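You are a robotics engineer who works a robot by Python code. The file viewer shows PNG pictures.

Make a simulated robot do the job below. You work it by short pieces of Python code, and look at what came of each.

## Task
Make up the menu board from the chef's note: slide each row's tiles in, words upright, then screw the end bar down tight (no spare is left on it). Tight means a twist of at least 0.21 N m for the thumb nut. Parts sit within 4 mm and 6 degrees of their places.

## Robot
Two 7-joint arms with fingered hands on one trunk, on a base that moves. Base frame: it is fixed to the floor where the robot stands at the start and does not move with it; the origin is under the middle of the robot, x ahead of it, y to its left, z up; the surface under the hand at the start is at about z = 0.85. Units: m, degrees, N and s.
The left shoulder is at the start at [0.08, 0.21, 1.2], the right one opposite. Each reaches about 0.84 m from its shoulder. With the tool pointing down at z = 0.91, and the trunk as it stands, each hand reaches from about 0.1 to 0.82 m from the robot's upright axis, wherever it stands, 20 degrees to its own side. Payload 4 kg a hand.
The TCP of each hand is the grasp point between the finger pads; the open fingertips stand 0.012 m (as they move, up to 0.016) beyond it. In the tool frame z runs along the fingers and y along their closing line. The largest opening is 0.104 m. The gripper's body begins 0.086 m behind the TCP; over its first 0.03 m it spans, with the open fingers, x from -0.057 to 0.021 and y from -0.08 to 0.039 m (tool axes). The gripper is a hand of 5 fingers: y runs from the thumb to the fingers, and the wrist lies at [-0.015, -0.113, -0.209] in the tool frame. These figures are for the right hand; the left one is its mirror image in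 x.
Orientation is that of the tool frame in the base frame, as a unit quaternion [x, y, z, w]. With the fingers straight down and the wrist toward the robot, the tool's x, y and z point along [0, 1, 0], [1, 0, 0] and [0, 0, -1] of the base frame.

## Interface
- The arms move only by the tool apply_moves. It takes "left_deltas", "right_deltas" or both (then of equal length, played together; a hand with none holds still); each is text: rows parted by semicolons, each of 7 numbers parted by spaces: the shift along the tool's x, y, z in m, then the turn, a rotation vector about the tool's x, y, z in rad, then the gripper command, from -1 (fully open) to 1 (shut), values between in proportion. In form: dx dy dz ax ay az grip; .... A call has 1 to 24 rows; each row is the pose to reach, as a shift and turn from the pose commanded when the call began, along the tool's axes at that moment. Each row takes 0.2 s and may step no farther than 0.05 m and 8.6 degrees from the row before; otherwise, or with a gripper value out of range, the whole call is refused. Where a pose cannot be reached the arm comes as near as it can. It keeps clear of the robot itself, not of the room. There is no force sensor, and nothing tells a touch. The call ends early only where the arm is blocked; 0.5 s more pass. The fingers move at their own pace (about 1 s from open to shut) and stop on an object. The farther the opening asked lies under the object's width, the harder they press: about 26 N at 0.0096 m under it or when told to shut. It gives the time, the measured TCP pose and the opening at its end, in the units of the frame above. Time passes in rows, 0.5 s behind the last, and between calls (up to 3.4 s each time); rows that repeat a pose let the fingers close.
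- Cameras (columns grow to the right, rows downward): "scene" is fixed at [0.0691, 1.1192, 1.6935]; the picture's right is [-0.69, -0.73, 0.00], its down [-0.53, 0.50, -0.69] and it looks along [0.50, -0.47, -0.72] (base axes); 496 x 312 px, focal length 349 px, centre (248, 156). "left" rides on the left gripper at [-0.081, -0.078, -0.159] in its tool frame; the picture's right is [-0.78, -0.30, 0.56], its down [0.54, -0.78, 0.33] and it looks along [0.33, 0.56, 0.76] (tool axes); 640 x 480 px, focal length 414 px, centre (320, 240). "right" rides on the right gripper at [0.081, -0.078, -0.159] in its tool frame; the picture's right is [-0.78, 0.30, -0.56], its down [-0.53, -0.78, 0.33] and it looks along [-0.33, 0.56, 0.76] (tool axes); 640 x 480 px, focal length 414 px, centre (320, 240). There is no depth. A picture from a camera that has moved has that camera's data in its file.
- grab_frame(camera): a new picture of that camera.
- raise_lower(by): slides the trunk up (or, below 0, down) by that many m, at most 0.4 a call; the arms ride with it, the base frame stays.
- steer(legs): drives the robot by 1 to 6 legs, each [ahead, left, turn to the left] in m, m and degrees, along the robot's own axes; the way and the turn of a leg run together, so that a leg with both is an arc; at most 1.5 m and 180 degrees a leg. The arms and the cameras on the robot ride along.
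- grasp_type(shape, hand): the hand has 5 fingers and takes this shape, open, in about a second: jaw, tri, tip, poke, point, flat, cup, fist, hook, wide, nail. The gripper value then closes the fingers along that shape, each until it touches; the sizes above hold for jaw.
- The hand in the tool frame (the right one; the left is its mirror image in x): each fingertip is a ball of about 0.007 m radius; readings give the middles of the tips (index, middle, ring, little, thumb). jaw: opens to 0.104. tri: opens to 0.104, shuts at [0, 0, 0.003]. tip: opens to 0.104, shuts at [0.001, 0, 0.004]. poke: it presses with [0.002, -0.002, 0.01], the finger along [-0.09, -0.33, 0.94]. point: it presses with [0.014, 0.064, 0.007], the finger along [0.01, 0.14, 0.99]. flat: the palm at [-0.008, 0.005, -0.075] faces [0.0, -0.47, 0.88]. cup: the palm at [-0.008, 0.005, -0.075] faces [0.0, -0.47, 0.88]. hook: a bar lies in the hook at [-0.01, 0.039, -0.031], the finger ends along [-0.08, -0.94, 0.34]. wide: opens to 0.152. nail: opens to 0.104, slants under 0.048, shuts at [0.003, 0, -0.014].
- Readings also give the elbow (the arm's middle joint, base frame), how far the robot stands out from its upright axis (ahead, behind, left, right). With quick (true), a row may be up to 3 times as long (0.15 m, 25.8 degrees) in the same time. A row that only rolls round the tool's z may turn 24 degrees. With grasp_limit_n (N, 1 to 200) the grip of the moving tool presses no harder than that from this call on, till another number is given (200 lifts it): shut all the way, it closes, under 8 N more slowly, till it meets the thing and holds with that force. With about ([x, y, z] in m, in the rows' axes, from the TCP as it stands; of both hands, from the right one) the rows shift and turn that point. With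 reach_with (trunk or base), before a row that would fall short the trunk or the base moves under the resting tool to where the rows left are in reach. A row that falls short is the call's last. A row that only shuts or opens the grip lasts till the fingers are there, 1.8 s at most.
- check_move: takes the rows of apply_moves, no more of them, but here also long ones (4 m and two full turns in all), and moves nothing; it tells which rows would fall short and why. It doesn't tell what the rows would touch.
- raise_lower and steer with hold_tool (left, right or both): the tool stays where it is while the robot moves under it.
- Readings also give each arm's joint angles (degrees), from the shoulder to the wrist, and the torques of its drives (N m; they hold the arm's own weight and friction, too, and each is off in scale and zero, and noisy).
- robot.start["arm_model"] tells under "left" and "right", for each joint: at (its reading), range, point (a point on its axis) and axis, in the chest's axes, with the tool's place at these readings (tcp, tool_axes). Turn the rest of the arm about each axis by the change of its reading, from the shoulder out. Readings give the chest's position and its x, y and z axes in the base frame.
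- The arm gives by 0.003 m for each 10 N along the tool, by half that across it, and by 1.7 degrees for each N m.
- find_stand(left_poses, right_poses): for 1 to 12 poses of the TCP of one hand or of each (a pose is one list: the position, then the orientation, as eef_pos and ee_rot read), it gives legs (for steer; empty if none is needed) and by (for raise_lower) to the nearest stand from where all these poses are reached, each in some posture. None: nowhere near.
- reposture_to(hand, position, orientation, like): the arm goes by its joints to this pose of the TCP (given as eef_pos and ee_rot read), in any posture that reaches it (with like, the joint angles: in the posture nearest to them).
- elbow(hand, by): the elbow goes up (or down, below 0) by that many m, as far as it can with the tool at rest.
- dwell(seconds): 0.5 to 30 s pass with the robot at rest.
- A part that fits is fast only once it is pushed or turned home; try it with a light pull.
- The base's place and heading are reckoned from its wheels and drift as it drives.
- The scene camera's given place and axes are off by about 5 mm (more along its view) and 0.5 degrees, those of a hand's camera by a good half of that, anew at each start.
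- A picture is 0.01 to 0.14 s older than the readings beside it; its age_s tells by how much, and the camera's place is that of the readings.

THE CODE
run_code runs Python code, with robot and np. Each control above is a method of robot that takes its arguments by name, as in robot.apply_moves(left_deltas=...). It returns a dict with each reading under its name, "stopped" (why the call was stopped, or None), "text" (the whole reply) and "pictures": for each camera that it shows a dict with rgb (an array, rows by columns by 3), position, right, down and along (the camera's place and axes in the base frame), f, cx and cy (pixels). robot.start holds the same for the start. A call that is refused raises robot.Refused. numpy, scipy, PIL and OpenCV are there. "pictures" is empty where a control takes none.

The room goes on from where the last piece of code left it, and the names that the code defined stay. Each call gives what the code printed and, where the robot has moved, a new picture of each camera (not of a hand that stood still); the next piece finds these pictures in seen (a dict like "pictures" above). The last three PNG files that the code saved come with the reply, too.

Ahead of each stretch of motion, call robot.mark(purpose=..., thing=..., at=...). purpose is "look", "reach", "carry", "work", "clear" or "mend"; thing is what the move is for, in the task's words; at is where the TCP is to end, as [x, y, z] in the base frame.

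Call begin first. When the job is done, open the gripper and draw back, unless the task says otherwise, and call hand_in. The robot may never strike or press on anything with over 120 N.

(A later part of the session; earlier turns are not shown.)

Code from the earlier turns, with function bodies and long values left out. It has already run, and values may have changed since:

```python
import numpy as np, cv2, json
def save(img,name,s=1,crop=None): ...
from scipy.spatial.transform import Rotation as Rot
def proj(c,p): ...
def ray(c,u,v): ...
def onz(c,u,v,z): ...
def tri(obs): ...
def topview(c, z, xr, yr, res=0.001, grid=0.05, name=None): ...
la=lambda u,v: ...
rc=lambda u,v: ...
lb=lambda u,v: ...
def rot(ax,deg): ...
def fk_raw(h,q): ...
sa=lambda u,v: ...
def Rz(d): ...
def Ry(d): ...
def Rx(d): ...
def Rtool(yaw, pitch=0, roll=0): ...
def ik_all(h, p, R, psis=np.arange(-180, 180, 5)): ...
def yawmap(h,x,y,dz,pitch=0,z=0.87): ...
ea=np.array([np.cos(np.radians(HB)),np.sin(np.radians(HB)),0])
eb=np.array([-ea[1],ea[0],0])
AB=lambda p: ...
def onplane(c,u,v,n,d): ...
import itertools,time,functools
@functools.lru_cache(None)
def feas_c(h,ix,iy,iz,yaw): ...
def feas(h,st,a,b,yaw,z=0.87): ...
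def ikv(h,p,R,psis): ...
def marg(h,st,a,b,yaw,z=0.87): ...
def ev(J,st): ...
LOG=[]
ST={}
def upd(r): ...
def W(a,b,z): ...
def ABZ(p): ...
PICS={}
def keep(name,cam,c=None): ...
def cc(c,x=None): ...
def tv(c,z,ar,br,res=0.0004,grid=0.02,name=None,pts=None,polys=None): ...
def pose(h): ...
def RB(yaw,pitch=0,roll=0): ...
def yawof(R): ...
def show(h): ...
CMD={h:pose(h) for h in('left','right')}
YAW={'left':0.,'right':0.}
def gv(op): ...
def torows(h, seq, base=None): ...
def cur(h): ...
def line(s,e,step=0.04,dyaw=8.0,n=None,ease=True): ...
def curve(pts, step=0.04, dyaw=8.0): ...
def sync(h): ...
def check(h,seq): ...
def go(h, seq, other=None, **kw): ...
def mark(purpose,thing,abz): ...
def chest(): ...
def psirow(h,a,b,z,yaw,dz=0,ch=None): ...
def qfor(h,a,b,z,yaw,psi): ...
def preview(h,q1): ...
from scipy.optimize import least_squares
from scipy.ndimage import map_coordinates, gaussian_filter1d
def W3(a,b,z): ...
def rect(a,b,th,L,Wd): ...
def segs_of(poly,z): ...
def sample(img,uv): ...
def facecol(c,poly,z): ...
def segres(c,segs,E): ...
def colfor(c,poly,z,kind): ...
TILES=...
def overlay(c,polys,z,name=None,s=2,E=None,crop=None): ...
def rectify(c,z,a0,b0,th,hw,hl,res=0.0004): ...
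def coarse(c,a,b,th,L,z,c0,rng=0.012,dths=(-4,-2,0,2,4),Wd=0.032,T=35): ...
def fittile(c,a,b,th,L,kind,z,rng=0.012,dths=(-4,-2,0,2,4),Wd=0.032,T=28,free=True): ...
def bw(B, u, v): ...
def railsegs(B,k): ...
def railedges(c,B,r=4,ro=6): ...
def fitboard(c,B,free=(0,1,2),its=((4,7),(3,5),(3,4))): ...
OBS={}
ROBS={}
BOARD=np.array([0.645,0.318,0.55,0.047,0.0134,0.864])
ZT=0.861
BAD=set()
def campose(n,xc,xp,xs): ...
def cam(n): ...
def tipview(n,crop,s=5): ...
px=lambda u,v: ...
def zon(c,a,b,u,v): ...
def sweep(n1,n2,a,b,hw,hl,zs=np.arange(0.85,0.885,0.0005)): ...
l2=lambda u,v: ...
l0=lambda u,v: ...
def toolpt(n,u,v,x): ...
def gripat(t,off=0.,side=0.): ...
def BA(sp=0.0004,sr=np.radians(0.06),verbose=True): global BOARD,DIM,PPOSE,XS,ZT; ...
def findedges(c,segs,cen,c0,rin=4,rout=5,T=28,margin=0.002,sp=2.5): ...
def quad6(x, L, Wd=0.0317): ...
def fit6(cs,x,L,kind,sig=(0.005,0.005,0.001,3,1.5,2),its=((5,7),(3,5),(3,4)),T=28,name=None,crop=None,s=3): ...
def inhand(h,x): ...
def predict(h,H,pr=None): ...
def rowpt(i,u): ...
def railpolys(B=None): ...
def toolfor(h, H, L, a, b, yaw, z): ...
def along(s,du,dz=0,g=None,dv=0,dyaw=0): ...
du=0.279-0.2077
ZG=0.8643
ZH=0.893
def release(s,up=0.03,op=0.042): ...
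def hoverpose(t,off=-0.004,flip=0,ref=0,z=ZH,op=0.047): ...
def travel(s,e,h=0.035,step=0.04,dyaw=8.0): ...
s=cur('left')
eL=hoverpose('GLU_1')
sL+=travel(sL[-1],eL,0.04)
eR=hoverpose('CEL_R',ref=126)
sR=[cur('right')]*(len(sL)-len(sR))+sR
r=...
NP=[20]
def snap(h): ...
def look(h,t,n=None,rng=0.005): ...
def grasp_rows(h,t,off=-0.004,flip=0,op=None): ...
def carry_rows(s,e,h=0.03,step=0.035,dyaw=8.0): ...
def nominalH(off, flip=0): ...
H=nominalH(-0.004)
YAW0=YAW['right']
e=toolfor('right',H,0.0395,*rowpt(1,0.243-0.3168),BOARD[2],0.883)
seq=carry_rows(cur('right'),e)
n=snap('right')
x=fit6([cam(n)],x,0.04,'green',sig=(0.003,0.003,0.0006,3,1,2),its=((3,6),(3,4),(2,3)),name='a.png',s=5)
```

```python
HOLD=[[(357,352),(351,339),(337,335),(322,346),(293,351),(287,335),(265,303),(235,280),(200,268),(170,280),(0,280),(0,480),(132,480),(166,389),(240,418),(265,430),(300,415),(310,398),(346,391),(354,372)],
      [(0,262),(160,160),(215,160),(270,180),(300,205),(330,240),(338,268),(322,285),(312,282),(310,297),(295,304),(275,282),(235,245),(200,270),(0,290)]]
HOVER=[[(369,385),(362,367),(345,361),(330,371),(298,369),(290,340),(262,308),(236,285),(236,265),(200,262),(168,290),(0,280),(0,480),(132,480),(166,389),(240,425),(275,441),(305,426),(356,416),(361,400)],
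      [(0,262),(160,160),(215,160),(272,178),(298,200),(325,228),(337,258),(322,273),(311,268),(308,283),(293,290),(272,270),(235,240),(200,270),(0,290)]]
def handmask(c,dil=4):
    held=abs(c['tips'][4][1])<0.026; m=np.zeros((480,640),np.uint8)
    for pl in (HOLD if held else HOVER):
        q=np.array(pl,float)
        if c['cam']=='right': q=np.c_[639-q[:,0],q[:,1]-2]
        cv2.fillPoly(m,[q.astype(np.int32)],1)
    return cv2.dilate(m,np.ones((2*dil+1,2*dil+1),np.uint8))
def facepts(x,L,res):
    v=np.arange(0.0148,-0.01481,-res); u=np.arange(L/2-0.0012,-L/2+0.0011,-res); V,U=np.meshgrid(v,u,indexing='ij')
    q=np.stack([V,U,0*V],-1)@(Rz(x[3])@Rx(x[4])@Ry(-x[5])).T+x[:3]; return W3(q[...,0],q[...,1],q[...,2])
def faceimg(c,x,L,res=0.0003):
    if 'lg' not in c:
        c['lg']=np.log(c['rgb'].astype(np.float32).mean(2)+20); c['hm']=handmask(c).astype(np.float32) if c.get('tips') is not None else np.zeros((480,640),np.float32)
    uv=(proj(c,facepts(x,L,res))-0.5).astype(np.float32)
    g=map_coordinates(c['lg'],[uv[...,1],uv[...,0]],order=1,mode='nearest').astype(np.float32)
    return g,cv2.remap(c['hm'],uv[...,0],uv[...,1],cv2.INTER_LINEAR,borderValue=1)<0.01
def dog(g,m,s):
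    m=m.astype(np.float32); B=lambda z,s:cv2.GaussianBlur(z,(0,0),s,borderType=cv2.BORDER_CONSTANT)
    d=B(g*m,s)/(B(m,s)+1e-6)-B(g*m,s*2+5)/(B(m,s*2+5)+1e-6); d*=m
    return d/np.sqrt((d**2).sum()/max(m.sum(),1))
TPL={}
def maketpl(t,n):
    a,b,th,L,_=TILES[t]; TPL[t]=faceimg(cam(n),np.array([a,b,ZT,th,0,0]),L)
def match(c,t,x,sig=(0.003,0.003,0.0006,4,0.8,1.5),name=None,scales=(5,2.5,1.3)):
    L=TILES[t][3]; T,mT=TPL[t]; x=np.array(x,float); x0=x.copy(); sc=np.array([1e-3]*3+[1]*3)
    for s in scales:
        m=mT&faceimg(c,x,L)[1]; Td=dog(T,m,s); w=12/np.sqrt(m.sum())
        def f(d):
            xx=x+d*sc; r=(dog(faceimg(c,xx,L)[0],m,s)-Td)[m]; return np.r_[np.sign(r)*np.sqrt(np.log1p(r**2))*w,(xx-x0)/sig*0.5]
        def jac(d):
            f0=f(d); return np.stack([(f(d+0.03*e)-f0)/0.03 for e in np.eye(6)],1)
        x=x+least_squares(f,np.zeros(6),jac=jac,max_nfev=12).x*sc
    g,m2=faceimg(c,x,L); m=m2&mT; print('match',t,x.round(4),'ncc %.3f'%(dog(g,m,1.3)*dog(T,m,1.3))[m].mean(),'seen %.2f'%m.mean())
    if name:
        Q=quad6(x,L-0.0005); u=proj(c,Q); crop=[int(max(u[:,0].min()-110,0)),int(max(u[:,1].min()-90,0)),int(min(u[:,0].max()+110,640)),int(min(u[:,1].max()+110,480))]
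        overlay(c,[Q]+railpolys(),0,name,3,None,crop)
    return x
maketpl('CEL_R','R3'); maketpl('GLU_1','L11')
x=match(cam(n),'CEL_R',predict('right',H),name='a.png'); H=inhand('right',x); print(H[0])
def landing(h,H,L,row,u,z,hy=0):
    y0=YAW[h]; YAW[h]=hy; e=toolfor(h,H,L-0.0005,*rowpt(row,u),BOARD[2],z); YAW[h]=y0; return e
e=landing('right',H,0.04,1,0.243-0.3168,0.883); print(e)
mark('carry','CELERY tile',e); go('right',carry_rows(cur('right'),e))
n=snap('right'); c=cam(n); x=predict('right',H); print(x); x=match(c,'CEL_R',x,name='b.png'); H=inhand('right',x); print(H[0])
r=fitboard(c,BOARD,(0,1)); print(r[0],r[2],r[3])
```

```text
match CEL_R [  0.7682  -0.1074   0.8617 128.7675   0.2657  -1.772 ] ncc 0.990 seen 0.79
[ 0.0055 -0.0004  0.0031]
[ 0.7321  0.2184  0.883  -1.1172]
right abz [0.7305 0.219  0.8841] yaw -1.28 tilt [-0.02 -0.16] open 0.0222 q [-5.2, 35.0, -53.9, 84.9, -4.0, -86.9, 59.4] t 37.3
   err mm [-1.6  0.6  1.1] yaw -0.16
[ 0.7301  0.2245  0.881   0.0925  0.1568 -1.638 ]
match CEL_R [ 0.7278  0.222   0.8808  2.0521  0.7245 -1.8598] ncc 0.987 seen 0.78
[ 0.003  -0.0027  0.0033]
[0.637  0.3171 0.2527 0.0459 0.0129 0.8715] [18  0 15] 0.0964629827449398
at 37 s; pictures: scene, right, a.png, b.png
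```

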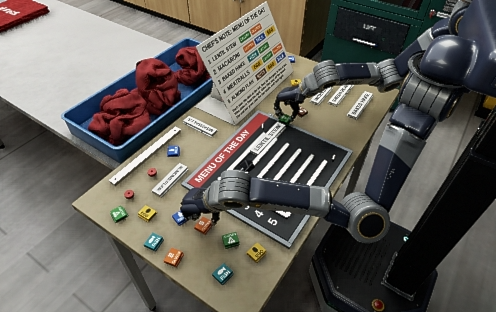

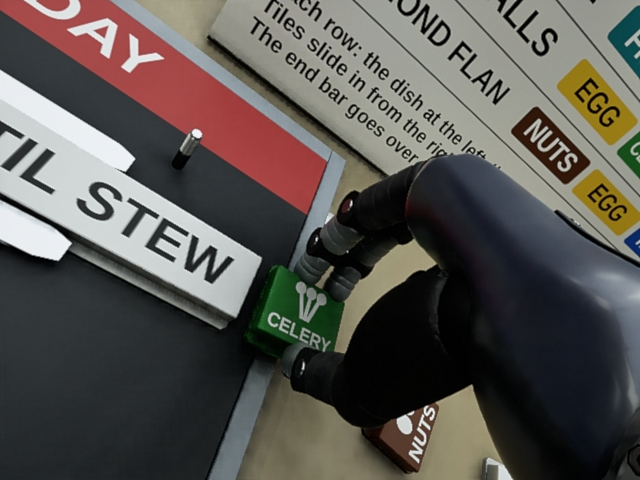

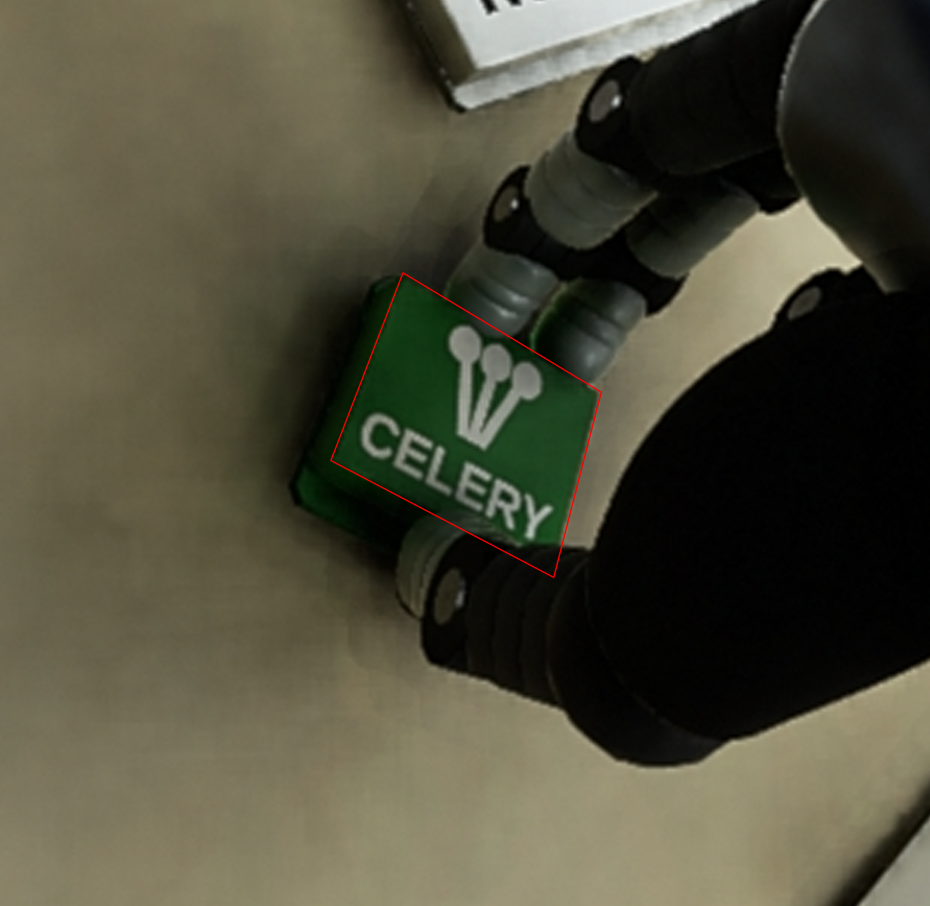

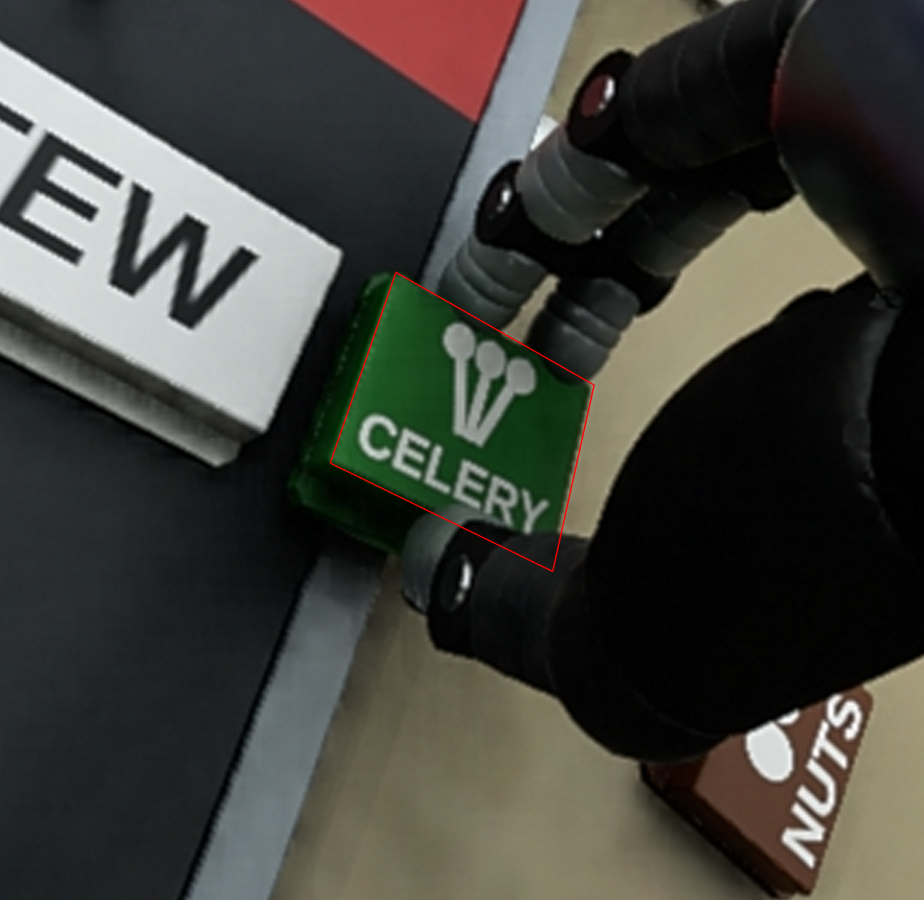

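```python
print(ST['right_fingertips'],ST['right_opening'])
def mount(c):
    R=Rot.from_quat(c['rot']).as_matrix(); A=np.stack([c['right'],c['down'],c['along']],1); return R.T@(c['position']-c['tcp']),R.T@A
for k,c in PICS.items():
    if c.get('tcp') is not None:
        m=mount(c); print(k,(m[0]*1000).round(1),np.degrees(Rot.from_matrix(m[1]).as_rotvec()).round(2),c['age_s'])
c2=robot.grab_frame(camera='right')['pictures']['right']; print(c2['position'],PICS[n]['position'],seen['right']['position'])
g=lambda im:(255*(im/255.)**0.55).astype(np.uint8)[230:430,220:400]
save(np.hstack([g(PICS['R21']['rgb']),g(c2['rgb'])]),'a.png',4)
```

```text
[[0.0089, 0.0184, 0.004], [-0.0087, 0.0191, 0.0037], [-0.0251, -0.0052, -0.0643], [-0.0377, -0.0062, -0.0698], [-0.0007, -0.0219, 0.0029]] 0.0222
R1 [  80.3  -79.1 -162.1] [-38.57  38.36 143.83] 0.036
L1 [ -82.3  -77.9 -159.6] [ -38.83  -38.4  -143.61] 0.043
L2 [ -80.9  -77.9 -157.6] [ -38.8  -38.5 -143.5] 0.021
R2 [  83.5  -78.  -158.8] [-38.58  38.42 143.51] 0.048
L3 [ -79.1  -77.8 -159.1] [ -38.49  -38.68 -143.57] 0.021
R2b [  83.7  -78.  -158.7] [-38.68  38.34 143.52] 0.048
L4 [ -79.6  -77.7 -158.9] [ -38.57  -38.56 -143.58] 0.047
R2c [  83.5  -78.2 -158.6] [-38.66  38.52 143.52] 0.04
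L5 [ -79.8  -76.9 -158. ] [ -38.46  -38.62 -143.6 ] 0.041
R2d [  83.7  -77.8 -158.7] [-38.69  38.33 143.52] 0.035
L6 [ -79.5  -77.8 -159.3] [ -38.52  -38.34 -143.49] 0.032
R2e [  83.8  -77.9 -158.6] [-38.68  38.33 143.52] 0.025
L7 [ -83.   -78.9 -159. ] [ -38.68  -38.54 -143.81] 0.032
R2f [  81.7  -78.  -157.1] [-38.65  38.42 143.42] 0.025
L8 [ -82.1  -78.  -159.6] [ -38.48  -38.5  -143.57] 0.043
R2g [  81.7  -77.9 -157.1] [-38.65  38.44 143.42] 0.037
L9 [ -82.3  -77.2 -159.1] [ -38.67  -38.55 -143.49] 0.035
L10 [ -83.3  -77.5 -159.7] [ -38.64  -38.46 -143.71] 0.043
R3 [  81.6  -77.8 -160.9] [-38.49  38.55 143.59] 0.032
L11 [ -81.5  -77.5 -158.3] [ -38.53  -38.25 -143.55] 0.039
R21 [  82.9  -77.  -159.4] [-38.5   38.53 143.69] 0.02
R22 [  81.1  -79.8 -159.7] [-38.45  38.64 143.49] 0.032
[0.5724 0.4353 1.0436] [0.5724 0.4353 1.0436] [0.5724 0.4353 1.0436]
at 37 s; pictures: a.png
```

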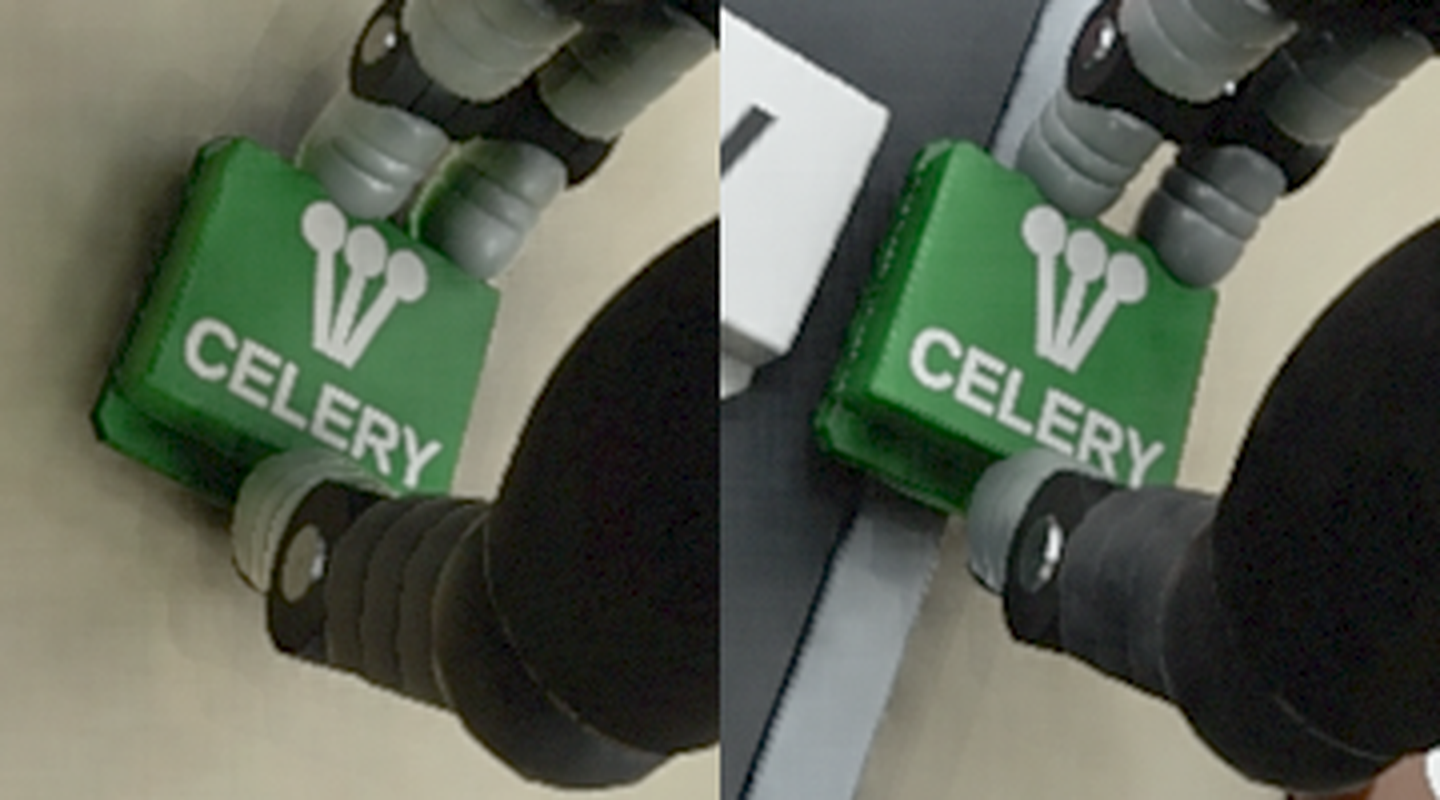

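```python
for k in ('R2','R2b','R2c','R2d','R2e','R2f','R2g'):
    c=PICS[k]; r=fittile(cc(c),*TILES['CEL_R'][:2],127.5,0.04,'green',ZT); u=proj(cc(c),W(*r[0][:2],ZT)); print(k,c['tcp'],c['position'],c['along'],u.round(2))
for ch,r in LOG: print(r['time'],r['right_eef_pos'],r['right_ee_rot'],r['right_joint angles'],r['left_eef_pos'])
MOUNT={}
for h in('left','right'):
    ms=[mount(c) for k,c in PICS.items() if c.get('tcp') is not None and c['cam']==h and k not in('R2b','R2c','R2d','R2e','R2g')]
    MOUNT[h]=(np.mean([m[0] for m in ms],0),Rot.from_matrix(np.array([m[1] for m in ms])).mean().as_matrix()); print(h,MOUNT[h][0],MOUNT[h][1].T)
```

```text
R2 [0.7724 0.0536 0.9517] [ 0.7755 -0.0609  1.1103] [-0.1948  0.6197 -0.7603] [249.08 337.99]
R2b [0.7723 0.0535 0.9517] [ 0.7756 -0.0613  1.1101] [-0.1953  0.621  -0.7591] [249.11 338.63]
R2c [0.772  0.0536 0.952 ] [ 0.7752 -0.0611  1.1104] [-0.195   0.6209 -0.7593] [248.82 338.98]
R2d [0.7723 0.0533 0.9518] [ 0.7755 -0.0614  1.1102] [-0.1952  0.6211 -0.7591] [249.27 338.42]
R2e [0.7723 0.0534 0.9518] [ 0.7755 -0.0614  1.1101] [-0.1952  0.621  -0.7591] [249.2  338.41]
R2f [0.7724 0.0533 0.9518] [ 0.7771 -0.06    1.1086] [-0.1969  0.6211 -0.7586] [249.23 338.14]
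R2g [0.7724 0.0533 0.9517] [ 0.777  -0.06    1.1085] [-0.197   0.6212 -0.7585] [249.33 338.27]
10.2 [0.7724, 0.0536, 0.9517] [-0.41, 0.912, 0.001, 0.0] [32.9, 66.9, -52.0, 42.5, 79.2, -115.3, -117.7] [0.4955, 0.5357, 1.0214]
13.1 [0.7723, 0.0535, 0.9517] [-0.41, 0.912, 0.002, -0.001] [32.9, 66.6, -52.0, 42.5, 79.1, -115.2, -117.7] [0.4992, 0.2118, 0.9189]
14.6 [0.772, 0.0536, 0.952] [-0.41, 0.912, 0.001, 0.0] [32.9, 66.7, -52.0, 42.5, 79.1, -115.2, -117.7] [0.4958, 0.2035, 0.8618]
15.8 [0.7723, 0.0533, 0.9518] [-0.41, 0.912, 0.002, -0.001] [32.9, 66.7, -52.0, 42.5, 79.1, -115.2, -117.7] [0.496, 0.2036, 0.8642]
17.8 [0.7723, 0.0534, 0.9518] [-0.41, 0.912, 0.002, -0.001] [32.9, 66.6, -52.0, 42.5, 79.1, -115.2, -117.7] [0.4939, 0.2078, 0.9059]
21.3 [0.7724, 0.0533, 0.9518] [-0.41, 0.912, 0.002, -0.001] [33.0, 66.6, -52.0, 42.7, 79.1, -115.2, -117.6] [0.6802, 0.3146, 0.8998]
22.4 [0.7724, 0.0533, 0.9517] [-0.41, 0.912, 0.002, -0.001] [33.0, 66.6, -52.0, 42.6, 79.1, -115.2, -117.7] [0.6763, 0.3255, 0.8802]
24.2 [0.7724, 0.0534, 0.9517] [-0.41, 0.912, 0.002, -0.001] [32.9, 66.6, -52.0, 42.6, 79.1, -115.2, -117.7] [0.6692, 0.3598, 0.8786]
26.1 [0.7726, 0.0535, 0.9515] [-0.41, 0.912, 0.002, -0.001] [33.0, 66.6, -52.0, 42.7, 79.1, -115.2, -117.7] [0.6528, 0.429, 0.8777]
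30.4 [0.7758, 0.0644, 0.8913] [-0.421, 0.907, -0.001, 0.001] [29.4, 64.2, -55.4, 34.6, 77.6, -108.5, -124.8] [0.5302, 0.8429, 0.8927]
32.8 [0.7766, 0.0646, 0.8648] [-0.421, 0.907, -0.001, 0.001] [27.8, 62.8, -55.7, 30.6, 76.4, -105.6, -128.0] [0.5302, 0.8429, 0.8925]
37.3 [0.6664, 0.3707, 0.8841] [0.635, 0.772, -0.001, 0.001] [-5.2, 35.0, -53.9, 84.9, -4.0, -86.9, 59.4] [0.5301, 0.8432, 0.8924]
left [-0.0812 -0.0777 -0.1589] [[-0.7759 -0.2964  0.5569]
 [ 0.5353 -0.7766  0.3323]
 [ 0.334   0.5559  0.7612]]
right [ 0.0818 -0.0783 -0.1597] [[-0.7761  0.2969 -0.5563]
 [-0.5353 -0.7764  0.3325]
 [-0.3332  0.5559  0.7616]]
at 37 s; pictures: none, as the robot has not moved
```

```python
MOUNT={'left':(np.array([-0.081,-0.078,-0.159]),MOUNT['left'][1]),'right':(np.array([0.081,-0.078,-0.159]),MOUNT['right'][1])}
for n_,h in (('L0','left'),('R0','right')):
    PICS[n_].update(tcp=np.array(robot.start[h+'_eef_pos']),rot=np.array(robot.start[h+'_ee_rot']),tips=np.array(robot.start[h+'_fingertips']))
def setpose(c,wp,wr):
    # wp, wr: weight of the TCP reading (against the camera's own data) in place and turn
    if 'raw' not in c: c['raw']=(c['position'].copy(),np.stack([c['right'],c['down'],c['along']],1))
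    t,M=MOUNT[c['cam']]; pc,A=c['raw']; Rc=Rot.from_matrix(A@M.T); Rt=Rot.from_quat(c['rot'])
    R=(Rc*Rot.from_rotvec(wr*(Rc.inv()*Rt).as_rotvec())).as_matrix()
    p=wp*c['tcp']+(1-wp)*(pc-Rc.as_matrix()@t)
    c['tool']=(p,R); c['position']=p+R@t; c['right'],c['down'],c['along']=(R@M).T
for n_,ts in {'R3':['CEL_R','BEANS','MAC'],'R21':['BEANS','MAC'],'L11':['GLU_1','FLAN'],'L9':['NUTS','GLU_R']}.items():
    for t in ts:
        r=fittile(cam(n_),*TILES[t],ZT,rng=0.005); print(n_,t,r[0],r[2],round(r[3],2)); OBS[n_,t]=r[1]
BAD|={('L9','NUTS',2),('L9','NUTS',0)}
for n_ in ('L10','R22'): ROBS[n_]=fitboard(cam(n_),BOARD,(0,1))[1]
t0=time.time()
for wp,wr in ((0,0),(1,0.5)):
    for c in PICS.values(): setpose(c,wp,wr)
    PPOSE={}; BA(sp=0.001,sr=np.radians(0.1),verbose=False); Pp=np.array(list(PPOSE.values()))
    print('==',wp,wr,'rms mm',(np.sqrt((Pp[:,:3]**2).mean(0))*1e3).round(2),'deg',np.degrees(np.sqrt((Pp[:,3:]**2).mean(0))).round(3),time.time()-t0)
for n_ in PPOSE: print(n_,(PPOSE[n_][:3]*1e3).round(1),np.degrees(PPOSE[n_][3:]).round(2))
```

```text
R3 CEL_R [  0.7677  -0.1055 127.4435   0.0389   0.0316] [27 22 26 24] 0.23
R3 BEANS [ 0.6404 -0.0628  0.3567  0.1692  0.0317] [ 98  26 100  17] 0.12
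R3 MAC [  0.7     -0.0099 180.5064   0.1295   0.0315] [51 14 26 22] 0.24
R21 BEANS [ 0.6412 -0.0654  0.2479  0.17    0.0315] [100   0  99  18] 0.15
R21 MAC [  0.7005  -0.0121 180.239    0.1285   0.0313] [56 17 46 24] 0.17
L11 GLU_1 [0.6996 0.714  3.735  0.0396 0.0311] [27 23 19 21] 0.2
L11 FLAN [  0.8859   0.6453 183.1818   0.13     0.0318] [73 10 56  0] 0.08
L9 NUTS [ 0.7159  0.1263 75.9351  0.039   0.0354] [31 32 34 36] 0.22
L9 GLU_R [ 0.7876  0.0678 17.9389  0.0397  0.0316] [34 26 39 24] 0.26
left mm [1.3 0.9 0. ] deg [0.19 0.21 0.18] sd [0.6 0.5 0.5] [0.07 0.07 0.07]
right mm [0.4 1.7 5. ] deg [-0.21 -0.23  0.19] sd [0.6 0.6 0.6] [0.07 0.07 0.07]
board [0.6394 0.3171 0.3278 0.0459 0.0128 0.8712] [0.0005 0.0005 0.0736 0.0001 0.0001 0.0007] 
Z [ 0.8616 -0.0006  0.0317] [0.0003 0.0001 0.    ]
{0: array([-0.0005,  0.0047,  0.0087])}
== 0 0 rms mm [0.86 0.67 0.5 ] deg [0.045 0.032 0.035] 30.15307879447937
left mm [1.  0.8 0.7] deg [0.1  0.14 0.1 ] sd [0.6 0.5 0.5] [0.07 0.07 0.07]
right mm [0.9 1.3 4. ] deg [-0.18 -0.29  0.09] sd [0.6 0.6 0.6] [0.07 0.07 0.07]
board [0.6398 0.3179 0.4376 0.0458 0.0128 0.8713] [0.0005 0.0005 0.0736 0.0001 0.0001 0.0007] 
Z [ 0.8616 -0.0006  0.0317] [0.0003 0.0001 0.    ]
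{0: array([-0.0002,  0.0043,  0.0082])}
== 1 0.5 rms mm [0.57 0.44 0.59] deg [0.036 0.029 0.035] 56.49161410331726
L0 [ 0.4  0.4 -0.5] [-0.04 -0.01  0.03]
L1 [ 1.  -0.5 -0.1] [-0.04 -0.03 -0.05]
L10 [-0.4 -0.1  0.7] [ 0.02 -0.   -0.03]
L11 [-0.  -0.  -0.5] [-0.03 -0.03 -0.01]
L2 [ 0.3 -0.4 -0.4] [-0.07 -0.03 -0.03]
L3 [ 0.9 -0.7  0.1] [-0.03 -0.01  0.06]
L5 [-0.2 -0.6 -0.6] [ 0.04  0.01 -0.01]
L6 [0.3 0.3 0.1] [ 0.    0.   -0.02]
L7 [-0.9 -0.5 -0.2] [0.01 0.04 0.09]
L8 [-0.9 -0.4  0.5] [ 0.04  0.03 -0.03]
L9 [-0.6  0.4  0.7] [ 0.07  0.03 -0.03]
R0 [-0.4 -0.4 -0.3] [ 0.04 -0.05  0.01]
R1 [-0.2  0.6  0.7] [ 0.04  0.01 -0.03]
R2 [ 0.8  0.2 -1.2] [ 0.02 -0.04  0.02]
R21 [-0.7  0.4  0.3] [-0.02  0.02  0.02]
R22 [0.2 0.7 0.3] [ 0.01 -0.   -0.  ]
R2d [-0.   0.3 -1.1] [ 0.01 -0.06  0.02]
R3 [0.5 0.3 0.8] [-0.02 -0.02 -0.04]
at 37 s; pictures: none, as the robot has not moved
```

```python
for c in PICS.values(): setpose(c,0.65,0.5)
BA(sp=0.0006,sr=np.radians(0.06),verbose=False)
def snap(h,gain=0.7):
    NP[0]+=1; n=h[0].upper()+str(NP[0]); c=keep(n,h); setpose(c,0.65,0.5); p,R=c['tool']
    if gain:
        p0,R0=CMD[h]; print('   fused-cmd',(ABZ(p-p0)*1e3).round(1),'rot',np.degrees(Rot.from_matrix(R@R0.T).as_rotvec()).round(2))
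        p=p0+gain*(p-p0); R=R0@Rot.from_rotvec(gain*Rot.from_matrix(R0.T@R).as_rotvec()).as_matrix(); CMD[h]=(p,R)
        t,M=MOUNT[h]; c['tool']=(p,R); c['position']=p+R@t; c['right'],c['down'],c['along']=(R@M).T
    return n
def inhand(h,x,n=None):
    p,R=PICS[n]['tool'] if n else CMD[h]; Rt=np.stack([ea,eb,[0,0,1]],1)@Rz(x[3])@Rx(x[4])@Ry(-x[5]); return R.T@(W(*x[:3])-p),R.T@Rt
def predict(h,H,pr=None):
    p,R=pr or CMD[h]; M=np.stack([ea,eb,[0,0,1]],1).T@R@H[1]; e=Rot.from_matrix(M).as_euler('ZXY',degrees=True)
    return np.array([*ABZ(p+R@H[0]),e[0],e[1],-e[2]])
def railedges(c,B,r=4,ro=6):
    out={}; hm=handmask(c,6) if c.get('tips') is not None and abs(c['tips'][4][1])<0.034 else None
    for k in range(6):
        sg,cen=railsegs(B,k); v=(2.5-k)*B[3]
        poly=bw(B,np.array([0.24,0.0,0.0,0.24]),np.array([v+.006,v+.006,v-.006,v-.006]))
        c0=colfor(c,poly,B[5],'white')
        if c0 is None: c0=np.array([235.,235,235])
        E=findedges(c,sg,cen,c0,r,ro,70,margin=0.002,sp=3)
        if len(E) and hm is not None: E=E[hm[E[:,2].astype(int),E[:,1].astype(int)]==0]
        if len(E): out[k]=E
    return out
for t,n_ in (('CEL_R','R3'),('GLU_1','L11')): look(None,t,n_); maketpl(t,n_)
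n=snap('right'); c=cam(n)
x=predict('right',H); x=match(c,'CEL_R',x); H=inhand('right',x); print(H[0])
r=fitboard(c,BOARD,(0,1)); print(r[0],r[2],r[3],{k:np.bincount(E[:,0].astype(int),minlength=3).tolist() for k,E in r[1].items()})
ZF=0.8753
xl=fit6([c],[0.730,0.333,ZF,0.4,0,0],0.17,'white',sig=(0.003,0.003,0.0002,1,0.1,0.1))
overlay(c,[quad6(x,0.0395),quad6(xl,0.1695)]+railpolys(r[0]),0,'a.png',3,None,(0,60,400,420)); print(rowpt(1,0),BOARD)
```

```text
left mm [1.2 1.  0.6] deg [0.18 0.18 0.12] sd [0.4 0.4 0.4] [0.05 0.05 0.05]
right mm [0.7 1.3 4.4] deg [-0.22 -0.26  0.16] sd [0.4 0.4 0.4] [0.06 0.05 0.05]
board [0.6395 0.3177 0.388  0.0458 0.0128 0.8715] [0.0004 0.0003 0.0516 0.0001 0.0001 0.0006] 
Z [ 0.8616 -0.0006  0.0317] [0.0003 0.0001 0.    ]
{0: array([-0.0003,  0.0046,  0.0082])}
R3 CEL_R [  0.768   -0.1054 127.6307] -> [  0.768   -0.1054 127.5825   0.0391   0.0317] [27 22 27 24] 0.25
L11 GLU_1 [0.6994 0.7153 4.2576] -> [0.6995 0.7153 3.9483 0.0397 0.0312] [27 23 19 21] 0.2
   fused-cmd [-2.1  0.7  1.4] rot [-0.13 -0.05 -0.1 ]
match CEL_R [ 0.7299  0.2217  0.8806  2.1906  0.9134 -1.8338] ncc 0.988 seen 0.78
[ 0.0028 -0.0007  0.0034]
[0.6391 0.317  0.388  0.0458 0.0128 0.8715] [23  0 15] 0.3867015716934277 {0: [18, 0, 6], 1: [5, 0, 9]}
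fit [ 0.731   0.3341  0.875  -0.0765  0.0516 -0.1155] [[67, 26, 55, 0]] rms 0.25
[0.7312 0.3183] [0.6395 0.3177 0.388  0.0458 0.0128 0.8715]
at 37 s; pictures: a.png
```

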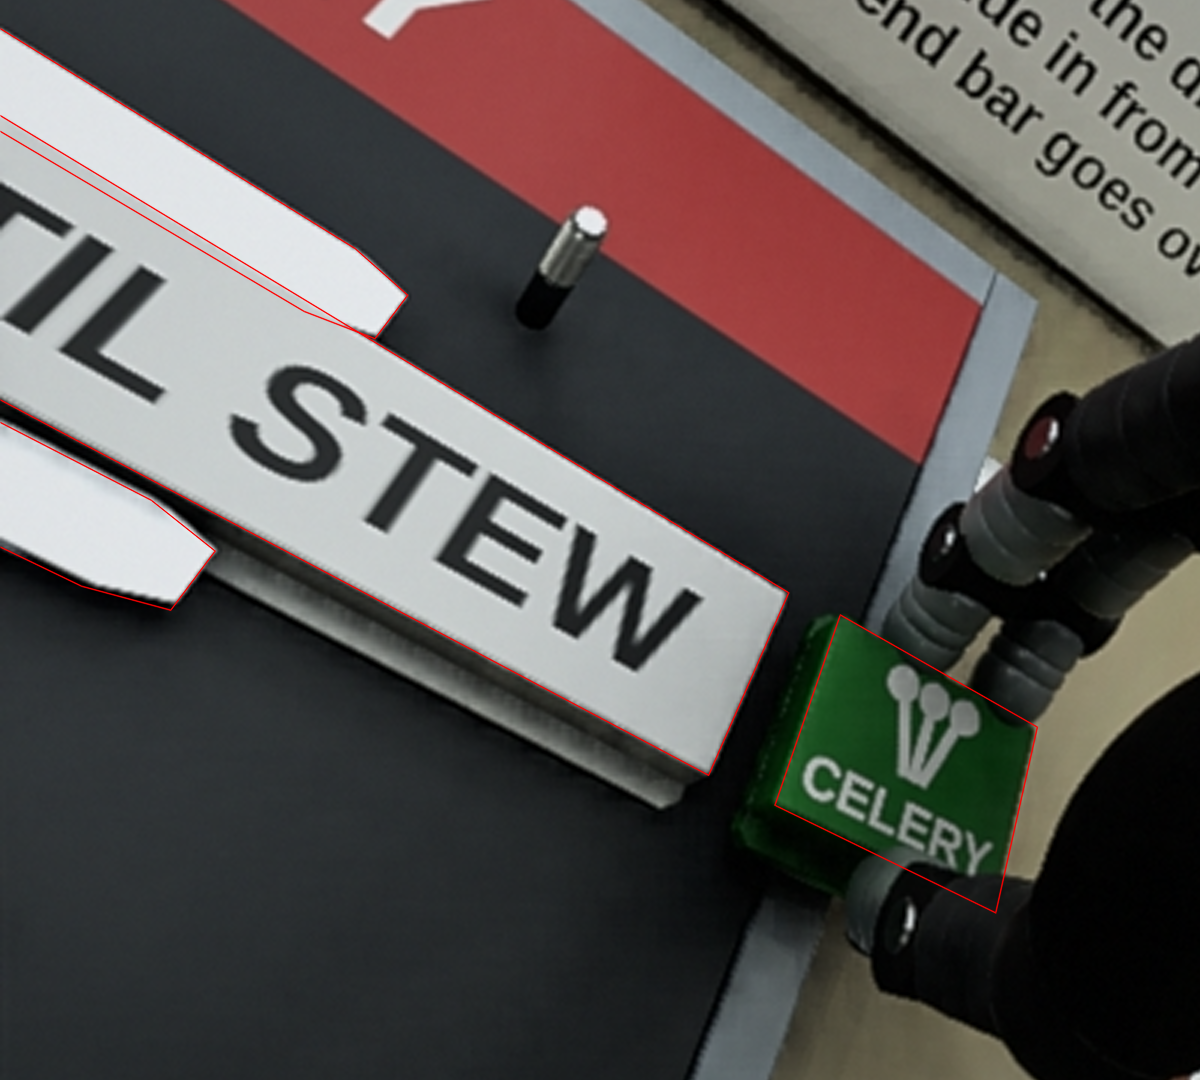

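```python
def insert_rows(h,H,L,row,bstop,B=None,da=0.,press=0.0003,lead_gap=None):
    s=cur(h); x=predict(h,H); t=np.radians(x[3]); lead=x[1]+(L-0.0005)/2*np.cos(t)
    z=ZF+H[0][2]-press; u=lead-rowpt(row,0)[1]
    e=landing(h,H,L,row,u,z,s[3]); e[0]+=da; e=np.r_[e,s[4]]
    print('   correction',((e-s)[:3]*1e3).round(1),'yaw %.2f'%(e[3]-s[3]),'lead %.4f'%lead)
    m=e.copy(); m[2]=e[2]+0.35*(s[2]-e[2]); du=bstop-e[1]
    seq=[m,along(e,0.0015)]; k=max(int(np.ceil((du-0.0015)/0.009)),2)
    return seq+line(seq[-1],along(e,du),n=k)
ZF=0.875
seq=insert_rows('right',H,0.04,1,0.2805); print(len(seq))
mark('work','CELERY tile',seq[-1]); go('right',seq); print(ST['right_fingertips'],ST['right_joint torques'])
n=snap('right',0.3); x=match(cam(n),'CEL_R',predict('right',H),name='a.png')
s=cur('right'); sR=release(s); eR=hoverpose('MAC',-0.04,ref=180,op=0.044); sR+=travel(sR[-1],eR,0.04); print(len(sR),eR); check('right',sR+[np.r_[eR[:2],ZG,eR[3:]]]);
```

```text
correction [ 1.8 -0.  -5.9] yaw -1.80 lead 0.2415
10
right abz [0.7346 0.2805 0.8777] yaw -2.83 tilt [ 0.23 -0.11] open 0.0224 q [-17.7, 42.7, -52.4, 72.2, -1.9, -86.4, 68.7] t 39.7
   err mm [ 2.6  0.  -0.4] yaw 0.16
[[0.0093, 0.019, 0.004], [-0.0092, 0.0175, 0.003], [-0.0251, -0.0052, -0.0643], [-0.0377, -0.0062, -0.0698], [0.0016, -0.0224, 0.0032]] [-2.49, 9.53, -0.33, 3.88, -0.6, 0.31, 0.11]
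   fused-cmd [ 1.5 -0.   0.3] rot [-0.15 -0.25  0.1 ]
match CEL_R [ 0.7318  0.2845  0.8749 -3.2276  0.6214 -0.739 ] ncc 0.990 seen 0.80
27 [  0.7008   0.0301   0.893  180.4414   0.1538]
every row is in reach
right fingertips at the last pose, as now bent (base frame): [[0.662, 0.167, 0.859], [0.659, 0.184, 0.86], [0.678, 0.205, 0.928], [0.676, 0.217, 0.933], [0.7, 0.184, 0.86]]
at 40 s; pictures: scene, right, a.png
```

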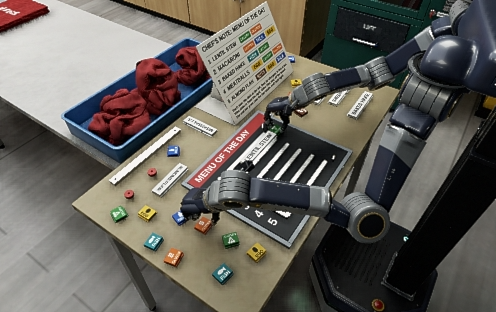

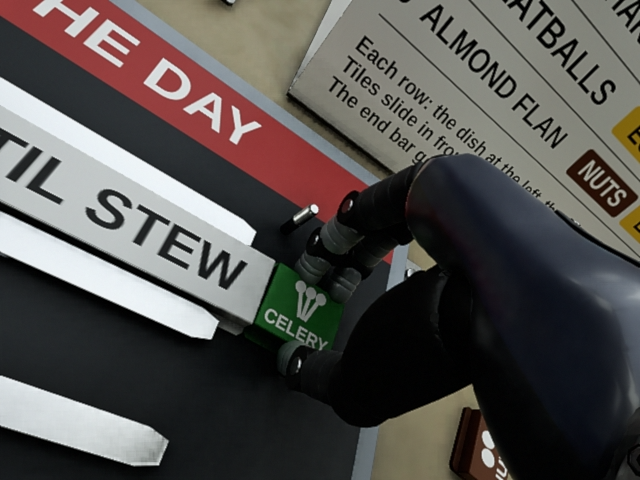

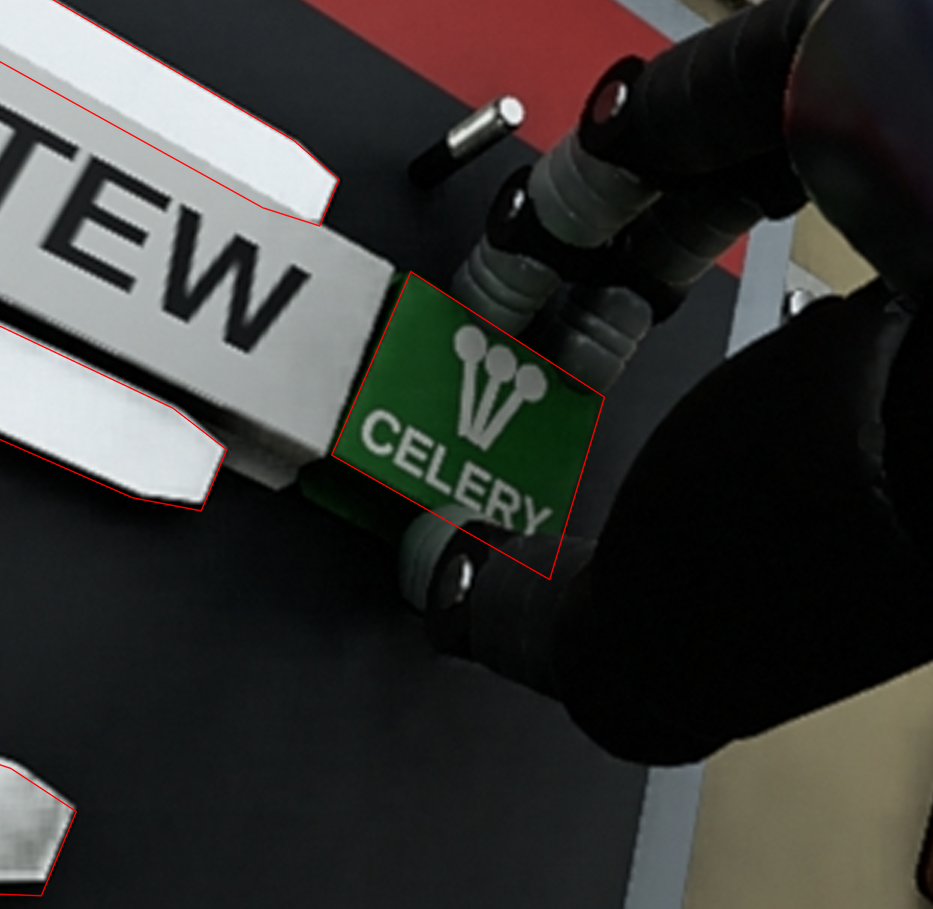

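```python
n=snap('left'); look('left','GLU_1',n); maketpl('GLU_1',n)
gL=grasp_rows('left','GLU_1'); 
mark('reach','MACARONI tile (right hand), GLUTEN tile (left hand)',eR)
sR=release(cur('right')); sR+=travel(sR[-1],eR,0.04,0.04,8.5); print(len(sR))
sL=[cur('left')]*(len(sR)-len(gL)-4)+gL+[gL[-1]]*4
go('right',sR,other=sL,grasp_limit_n=13); print(ST['left_fingertips'])
nR=snap('right'); look('right','MAC',nR); maketpl('MAC',nR)
n=snap('left',0.5); H=nominalH(-0.004); x=match(cam(n),'GLU_1',predict('left',H),name='a.png'); H=inhand('left',x); print(H[0])
```

```text
fused-cmd [0.5 0.6 0.1] rot [ 0.04  0.03 -0.04]
L25 GLU_1 [0.6995 0.7153 3.9483] -> [0.7001 0.7157 3.9856 0.04   0.0312] [27 23 23 22] 0.23
26
right abz [0.7015 0.0289 0.8915] yaw -179.65 tilt [-0.06  0.25] open 0.0423 q [17.6, 69.7, -87.3, 53.8, 94.8, -109.6, -141.1] t 46.8
   err mm [ 0.7 -1.2 -1.5] yaw -0.09
left abz [0.6986 0.7128 0.8643] yaw 4.27 tilt [-0.09 -0.08] open 0.0255 q [81.3, 40.3, -48.8, 70.3, 49.6, -66.9, -34.2] t 46.8
[[-0.009, 0.018, 0.004], [0.0093, 0.02, 0.0042], [0.0261, -0.0062, -0.0614], [0.0359, -0.0083, -0.067], [0.0, -0.0239, 0.0037]]
   fused-cmd [ 0.2 -0.9 -1.1] rot [ 0.28  0.13 -0.09]
R26 MAC [  0.7001  -0.0099 180.4414] -> [  0.6996  -0.009  180.445    0.1294   0.0316] [100  21  87  28] 0.1
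   fused-cmd [-1.   0.9 -0.5] rot [-0.15  0.06  0.28]
match GLU_1 [ 0.6971  0.7155  0.8612  3.6862  0.1465 -1.2091] ncc 0.977 seen 0.67
[ 0.0035 -0.0016  0.0029]
at 47 s; pictures: scene, right, left, a.png
```

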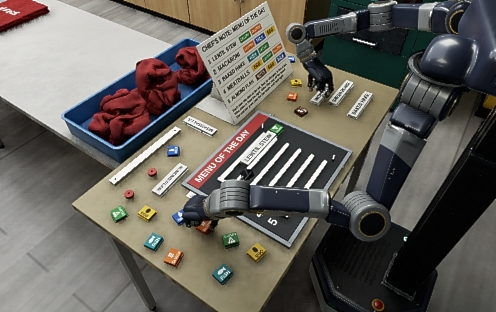

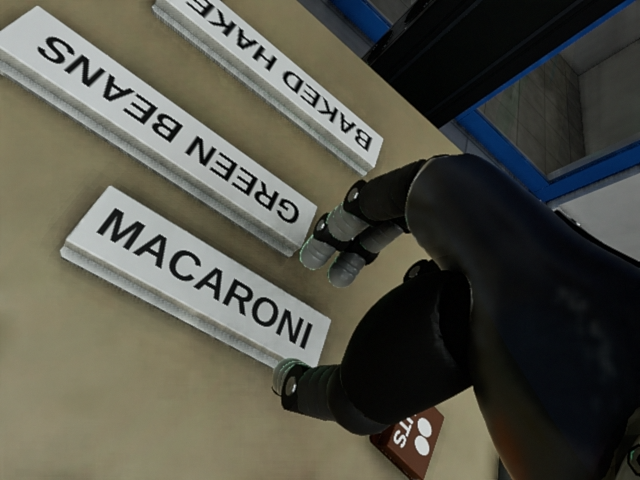

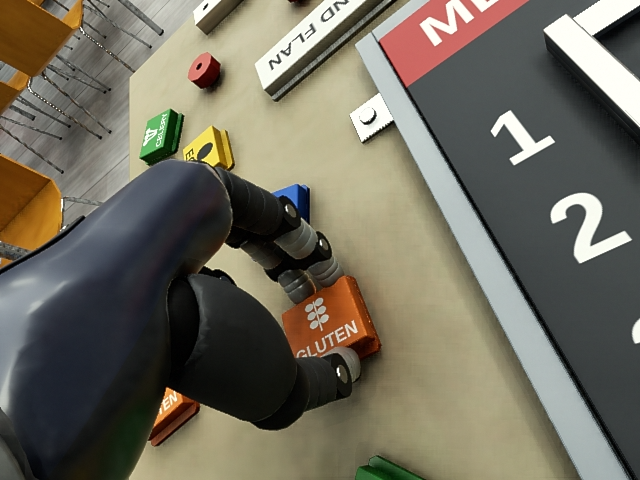

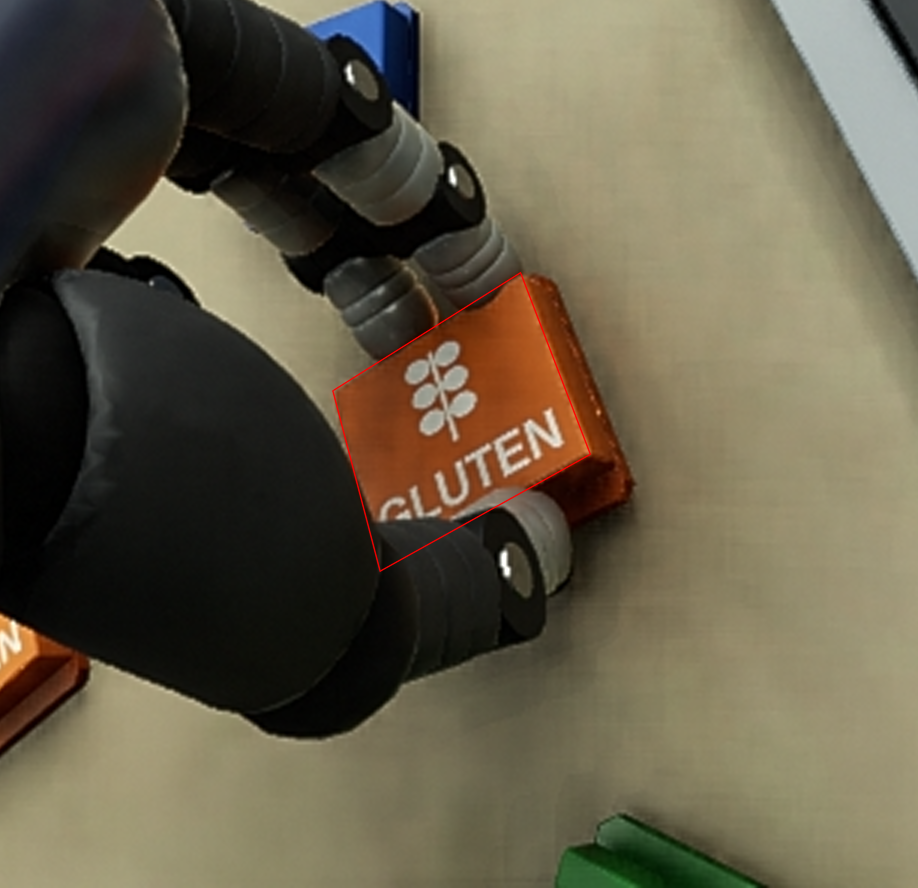

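```python
STUDS=lambda: [bw(BOARD,np.array(-0.0155),np.array(s*0.1322)) for s in (1,-1)]
def clearance(h,seq,L=None,off=0.,start=None):
    sg=1 if h=='left' else -1; best=(9,None); low=(9,None); pts=[cur(h) if start is None else start]+list(seq)
    for i in range(1,len(pts)):
        for t in (0.25,0.5,0.75,1):
            s=np.array(pts[i-1])*(1-t)+np.array(pts[i])*t; op=max((1-s[4])/2*0.104,0.028); d=(op-0.028)/2
            sp=[(x,0.021+d,0.004,0.007) for x in(-.009,.009)]+[(x,0.032+d,-0.007,0.008) for x in(-.009,.009)]+[(x,0.038+d,-0.03,0.009) for x in(-.009,.009)]+[(0,-0.022-d,0.003,0.008),(0,-0.029-d,-0.015,0.01),(sg*.025,.01,-.035,.01),(sg*.037,.01,-.04,.01)]
            if L: sp+=[(x+off,y,0.012+abs(x+off)*0.05,0.002) for x in np.linspace(-L/2,L/2,int(L/0.008)) for y in(-.018,-.009,0,.009,.018)]
            sp=np.array(sp); q=W(*s[:3])+sp[:,:3]@RB(s[3]).T; q=np.c_[q@ea,q@eb,q[:,2]]
            for st in STUDS():
                dd=np.hypot(np.maximum(np.linalg.norm(q[:,:2]-st,axis=1)-0.003,0),np.maximum(q[:,2]-0.8935,0))-sp[:,3]
                if dd.min()<best[0]: best=(dd.min(),i)
            m=(q[:,1]>BOARD[1])&(q[:,1]<BOARD[1]+0.27)&(abs(q[:,0]-BOARD[0])<0.13)
            if m.any() and (q[m,2]-sp[m,3]).min()-0.877<low[0]: low=((q[m,2]-sp[m,3]).min()-0.877,i)
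    print('   rows',len(seq),'stud clearance %.1f mm (row %s), over tiles %.1f mm (row %s)'%(best[0]*1e3,best[1],low[0]*1e3,low[1])); return min(best[0],low[0])
def hoverpose(t,off=-0.004,flip=0,ref=0,z=ZH,op=0.047):
    a,b,th=TILES[t][:3]; th=th+flip; th+=360*round((ref-th)/360)
    a,b,_=gripat(t,off,0); return np.array([a,b,z,th,gv(op)])
def travel(s,e,h=0.035,step=0.04,dyaw=8.0):
    zt=max(s[2],e[2])+h
    return curve([s,np.r_[s[:2],zt,s[3],e[4]],np.r_[s[:2]*0.5+e[:2]*0.5,zt-0.3*h,(s[3]+e[3])/2,e[4]],np.r_[e[:2],zt,e[3],e[4]],e],step,dyaw)
e=landing('left',H,0.04,1,0.259-0.318,0.883); seq=carry_rows(cur('left'),e,0.05)
assert clearance('left',seq,0.04,0.004)>0.006
mark('carry','GLUTEN tile',e); go('left',seq)
n=snap('left'); c=cam(n); x=match(c,'GLU_1',predict('left',H),name='a.png'); H=inhand('left',x); print(H[0],ST['left_fingertips'])
r=fitboard(c,BOARD,(0,1)); print(r[0],r[2],r[3],{k:np.bincount(E[:,0].astype(int),minlength=3).tolist() for k,E in r[1].items()})
```

```text
rows 18 stud clearance 16.1 mm (row 16), over tiles 20.0 mm (row 16)
left abz [0.7339 0.2381 0.8861] yaw 0.83 tilt [0.5  0.11] open 0.0263 q [31.0, 27.2, -69.3, 100.9, 0.6, -81.9, 43.4] t 50.9
   err mm [0.6 2.  3.1] yaw 0.01
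   fused-cmd [1.1 1.6 3.1] rot [ 0.14 -0.46 -0.03]
match GLU_1 [ 0.7321  0.2401  0.882  -3.5166  2.5739 -2.0647] ncc 0.646 seen 0.68
[ 0.003  -0.0019  0.0032] [[-0.0077, 0.0184, 0.0043], [0.009, 0.0191, 0.0042], [0.0257, -0.0048, -0.0647], [0.0367, -0.0047, -0.0704], [0.0, -0.0239, 0.0037]]
[0.6396 0.3168 0.388  0.0458 0.0128 0.8715] [20  8  6] 0.28770927642062344 {1: [20, 8, 6]}
at 51 s; pictures: scene, left, a.png
```

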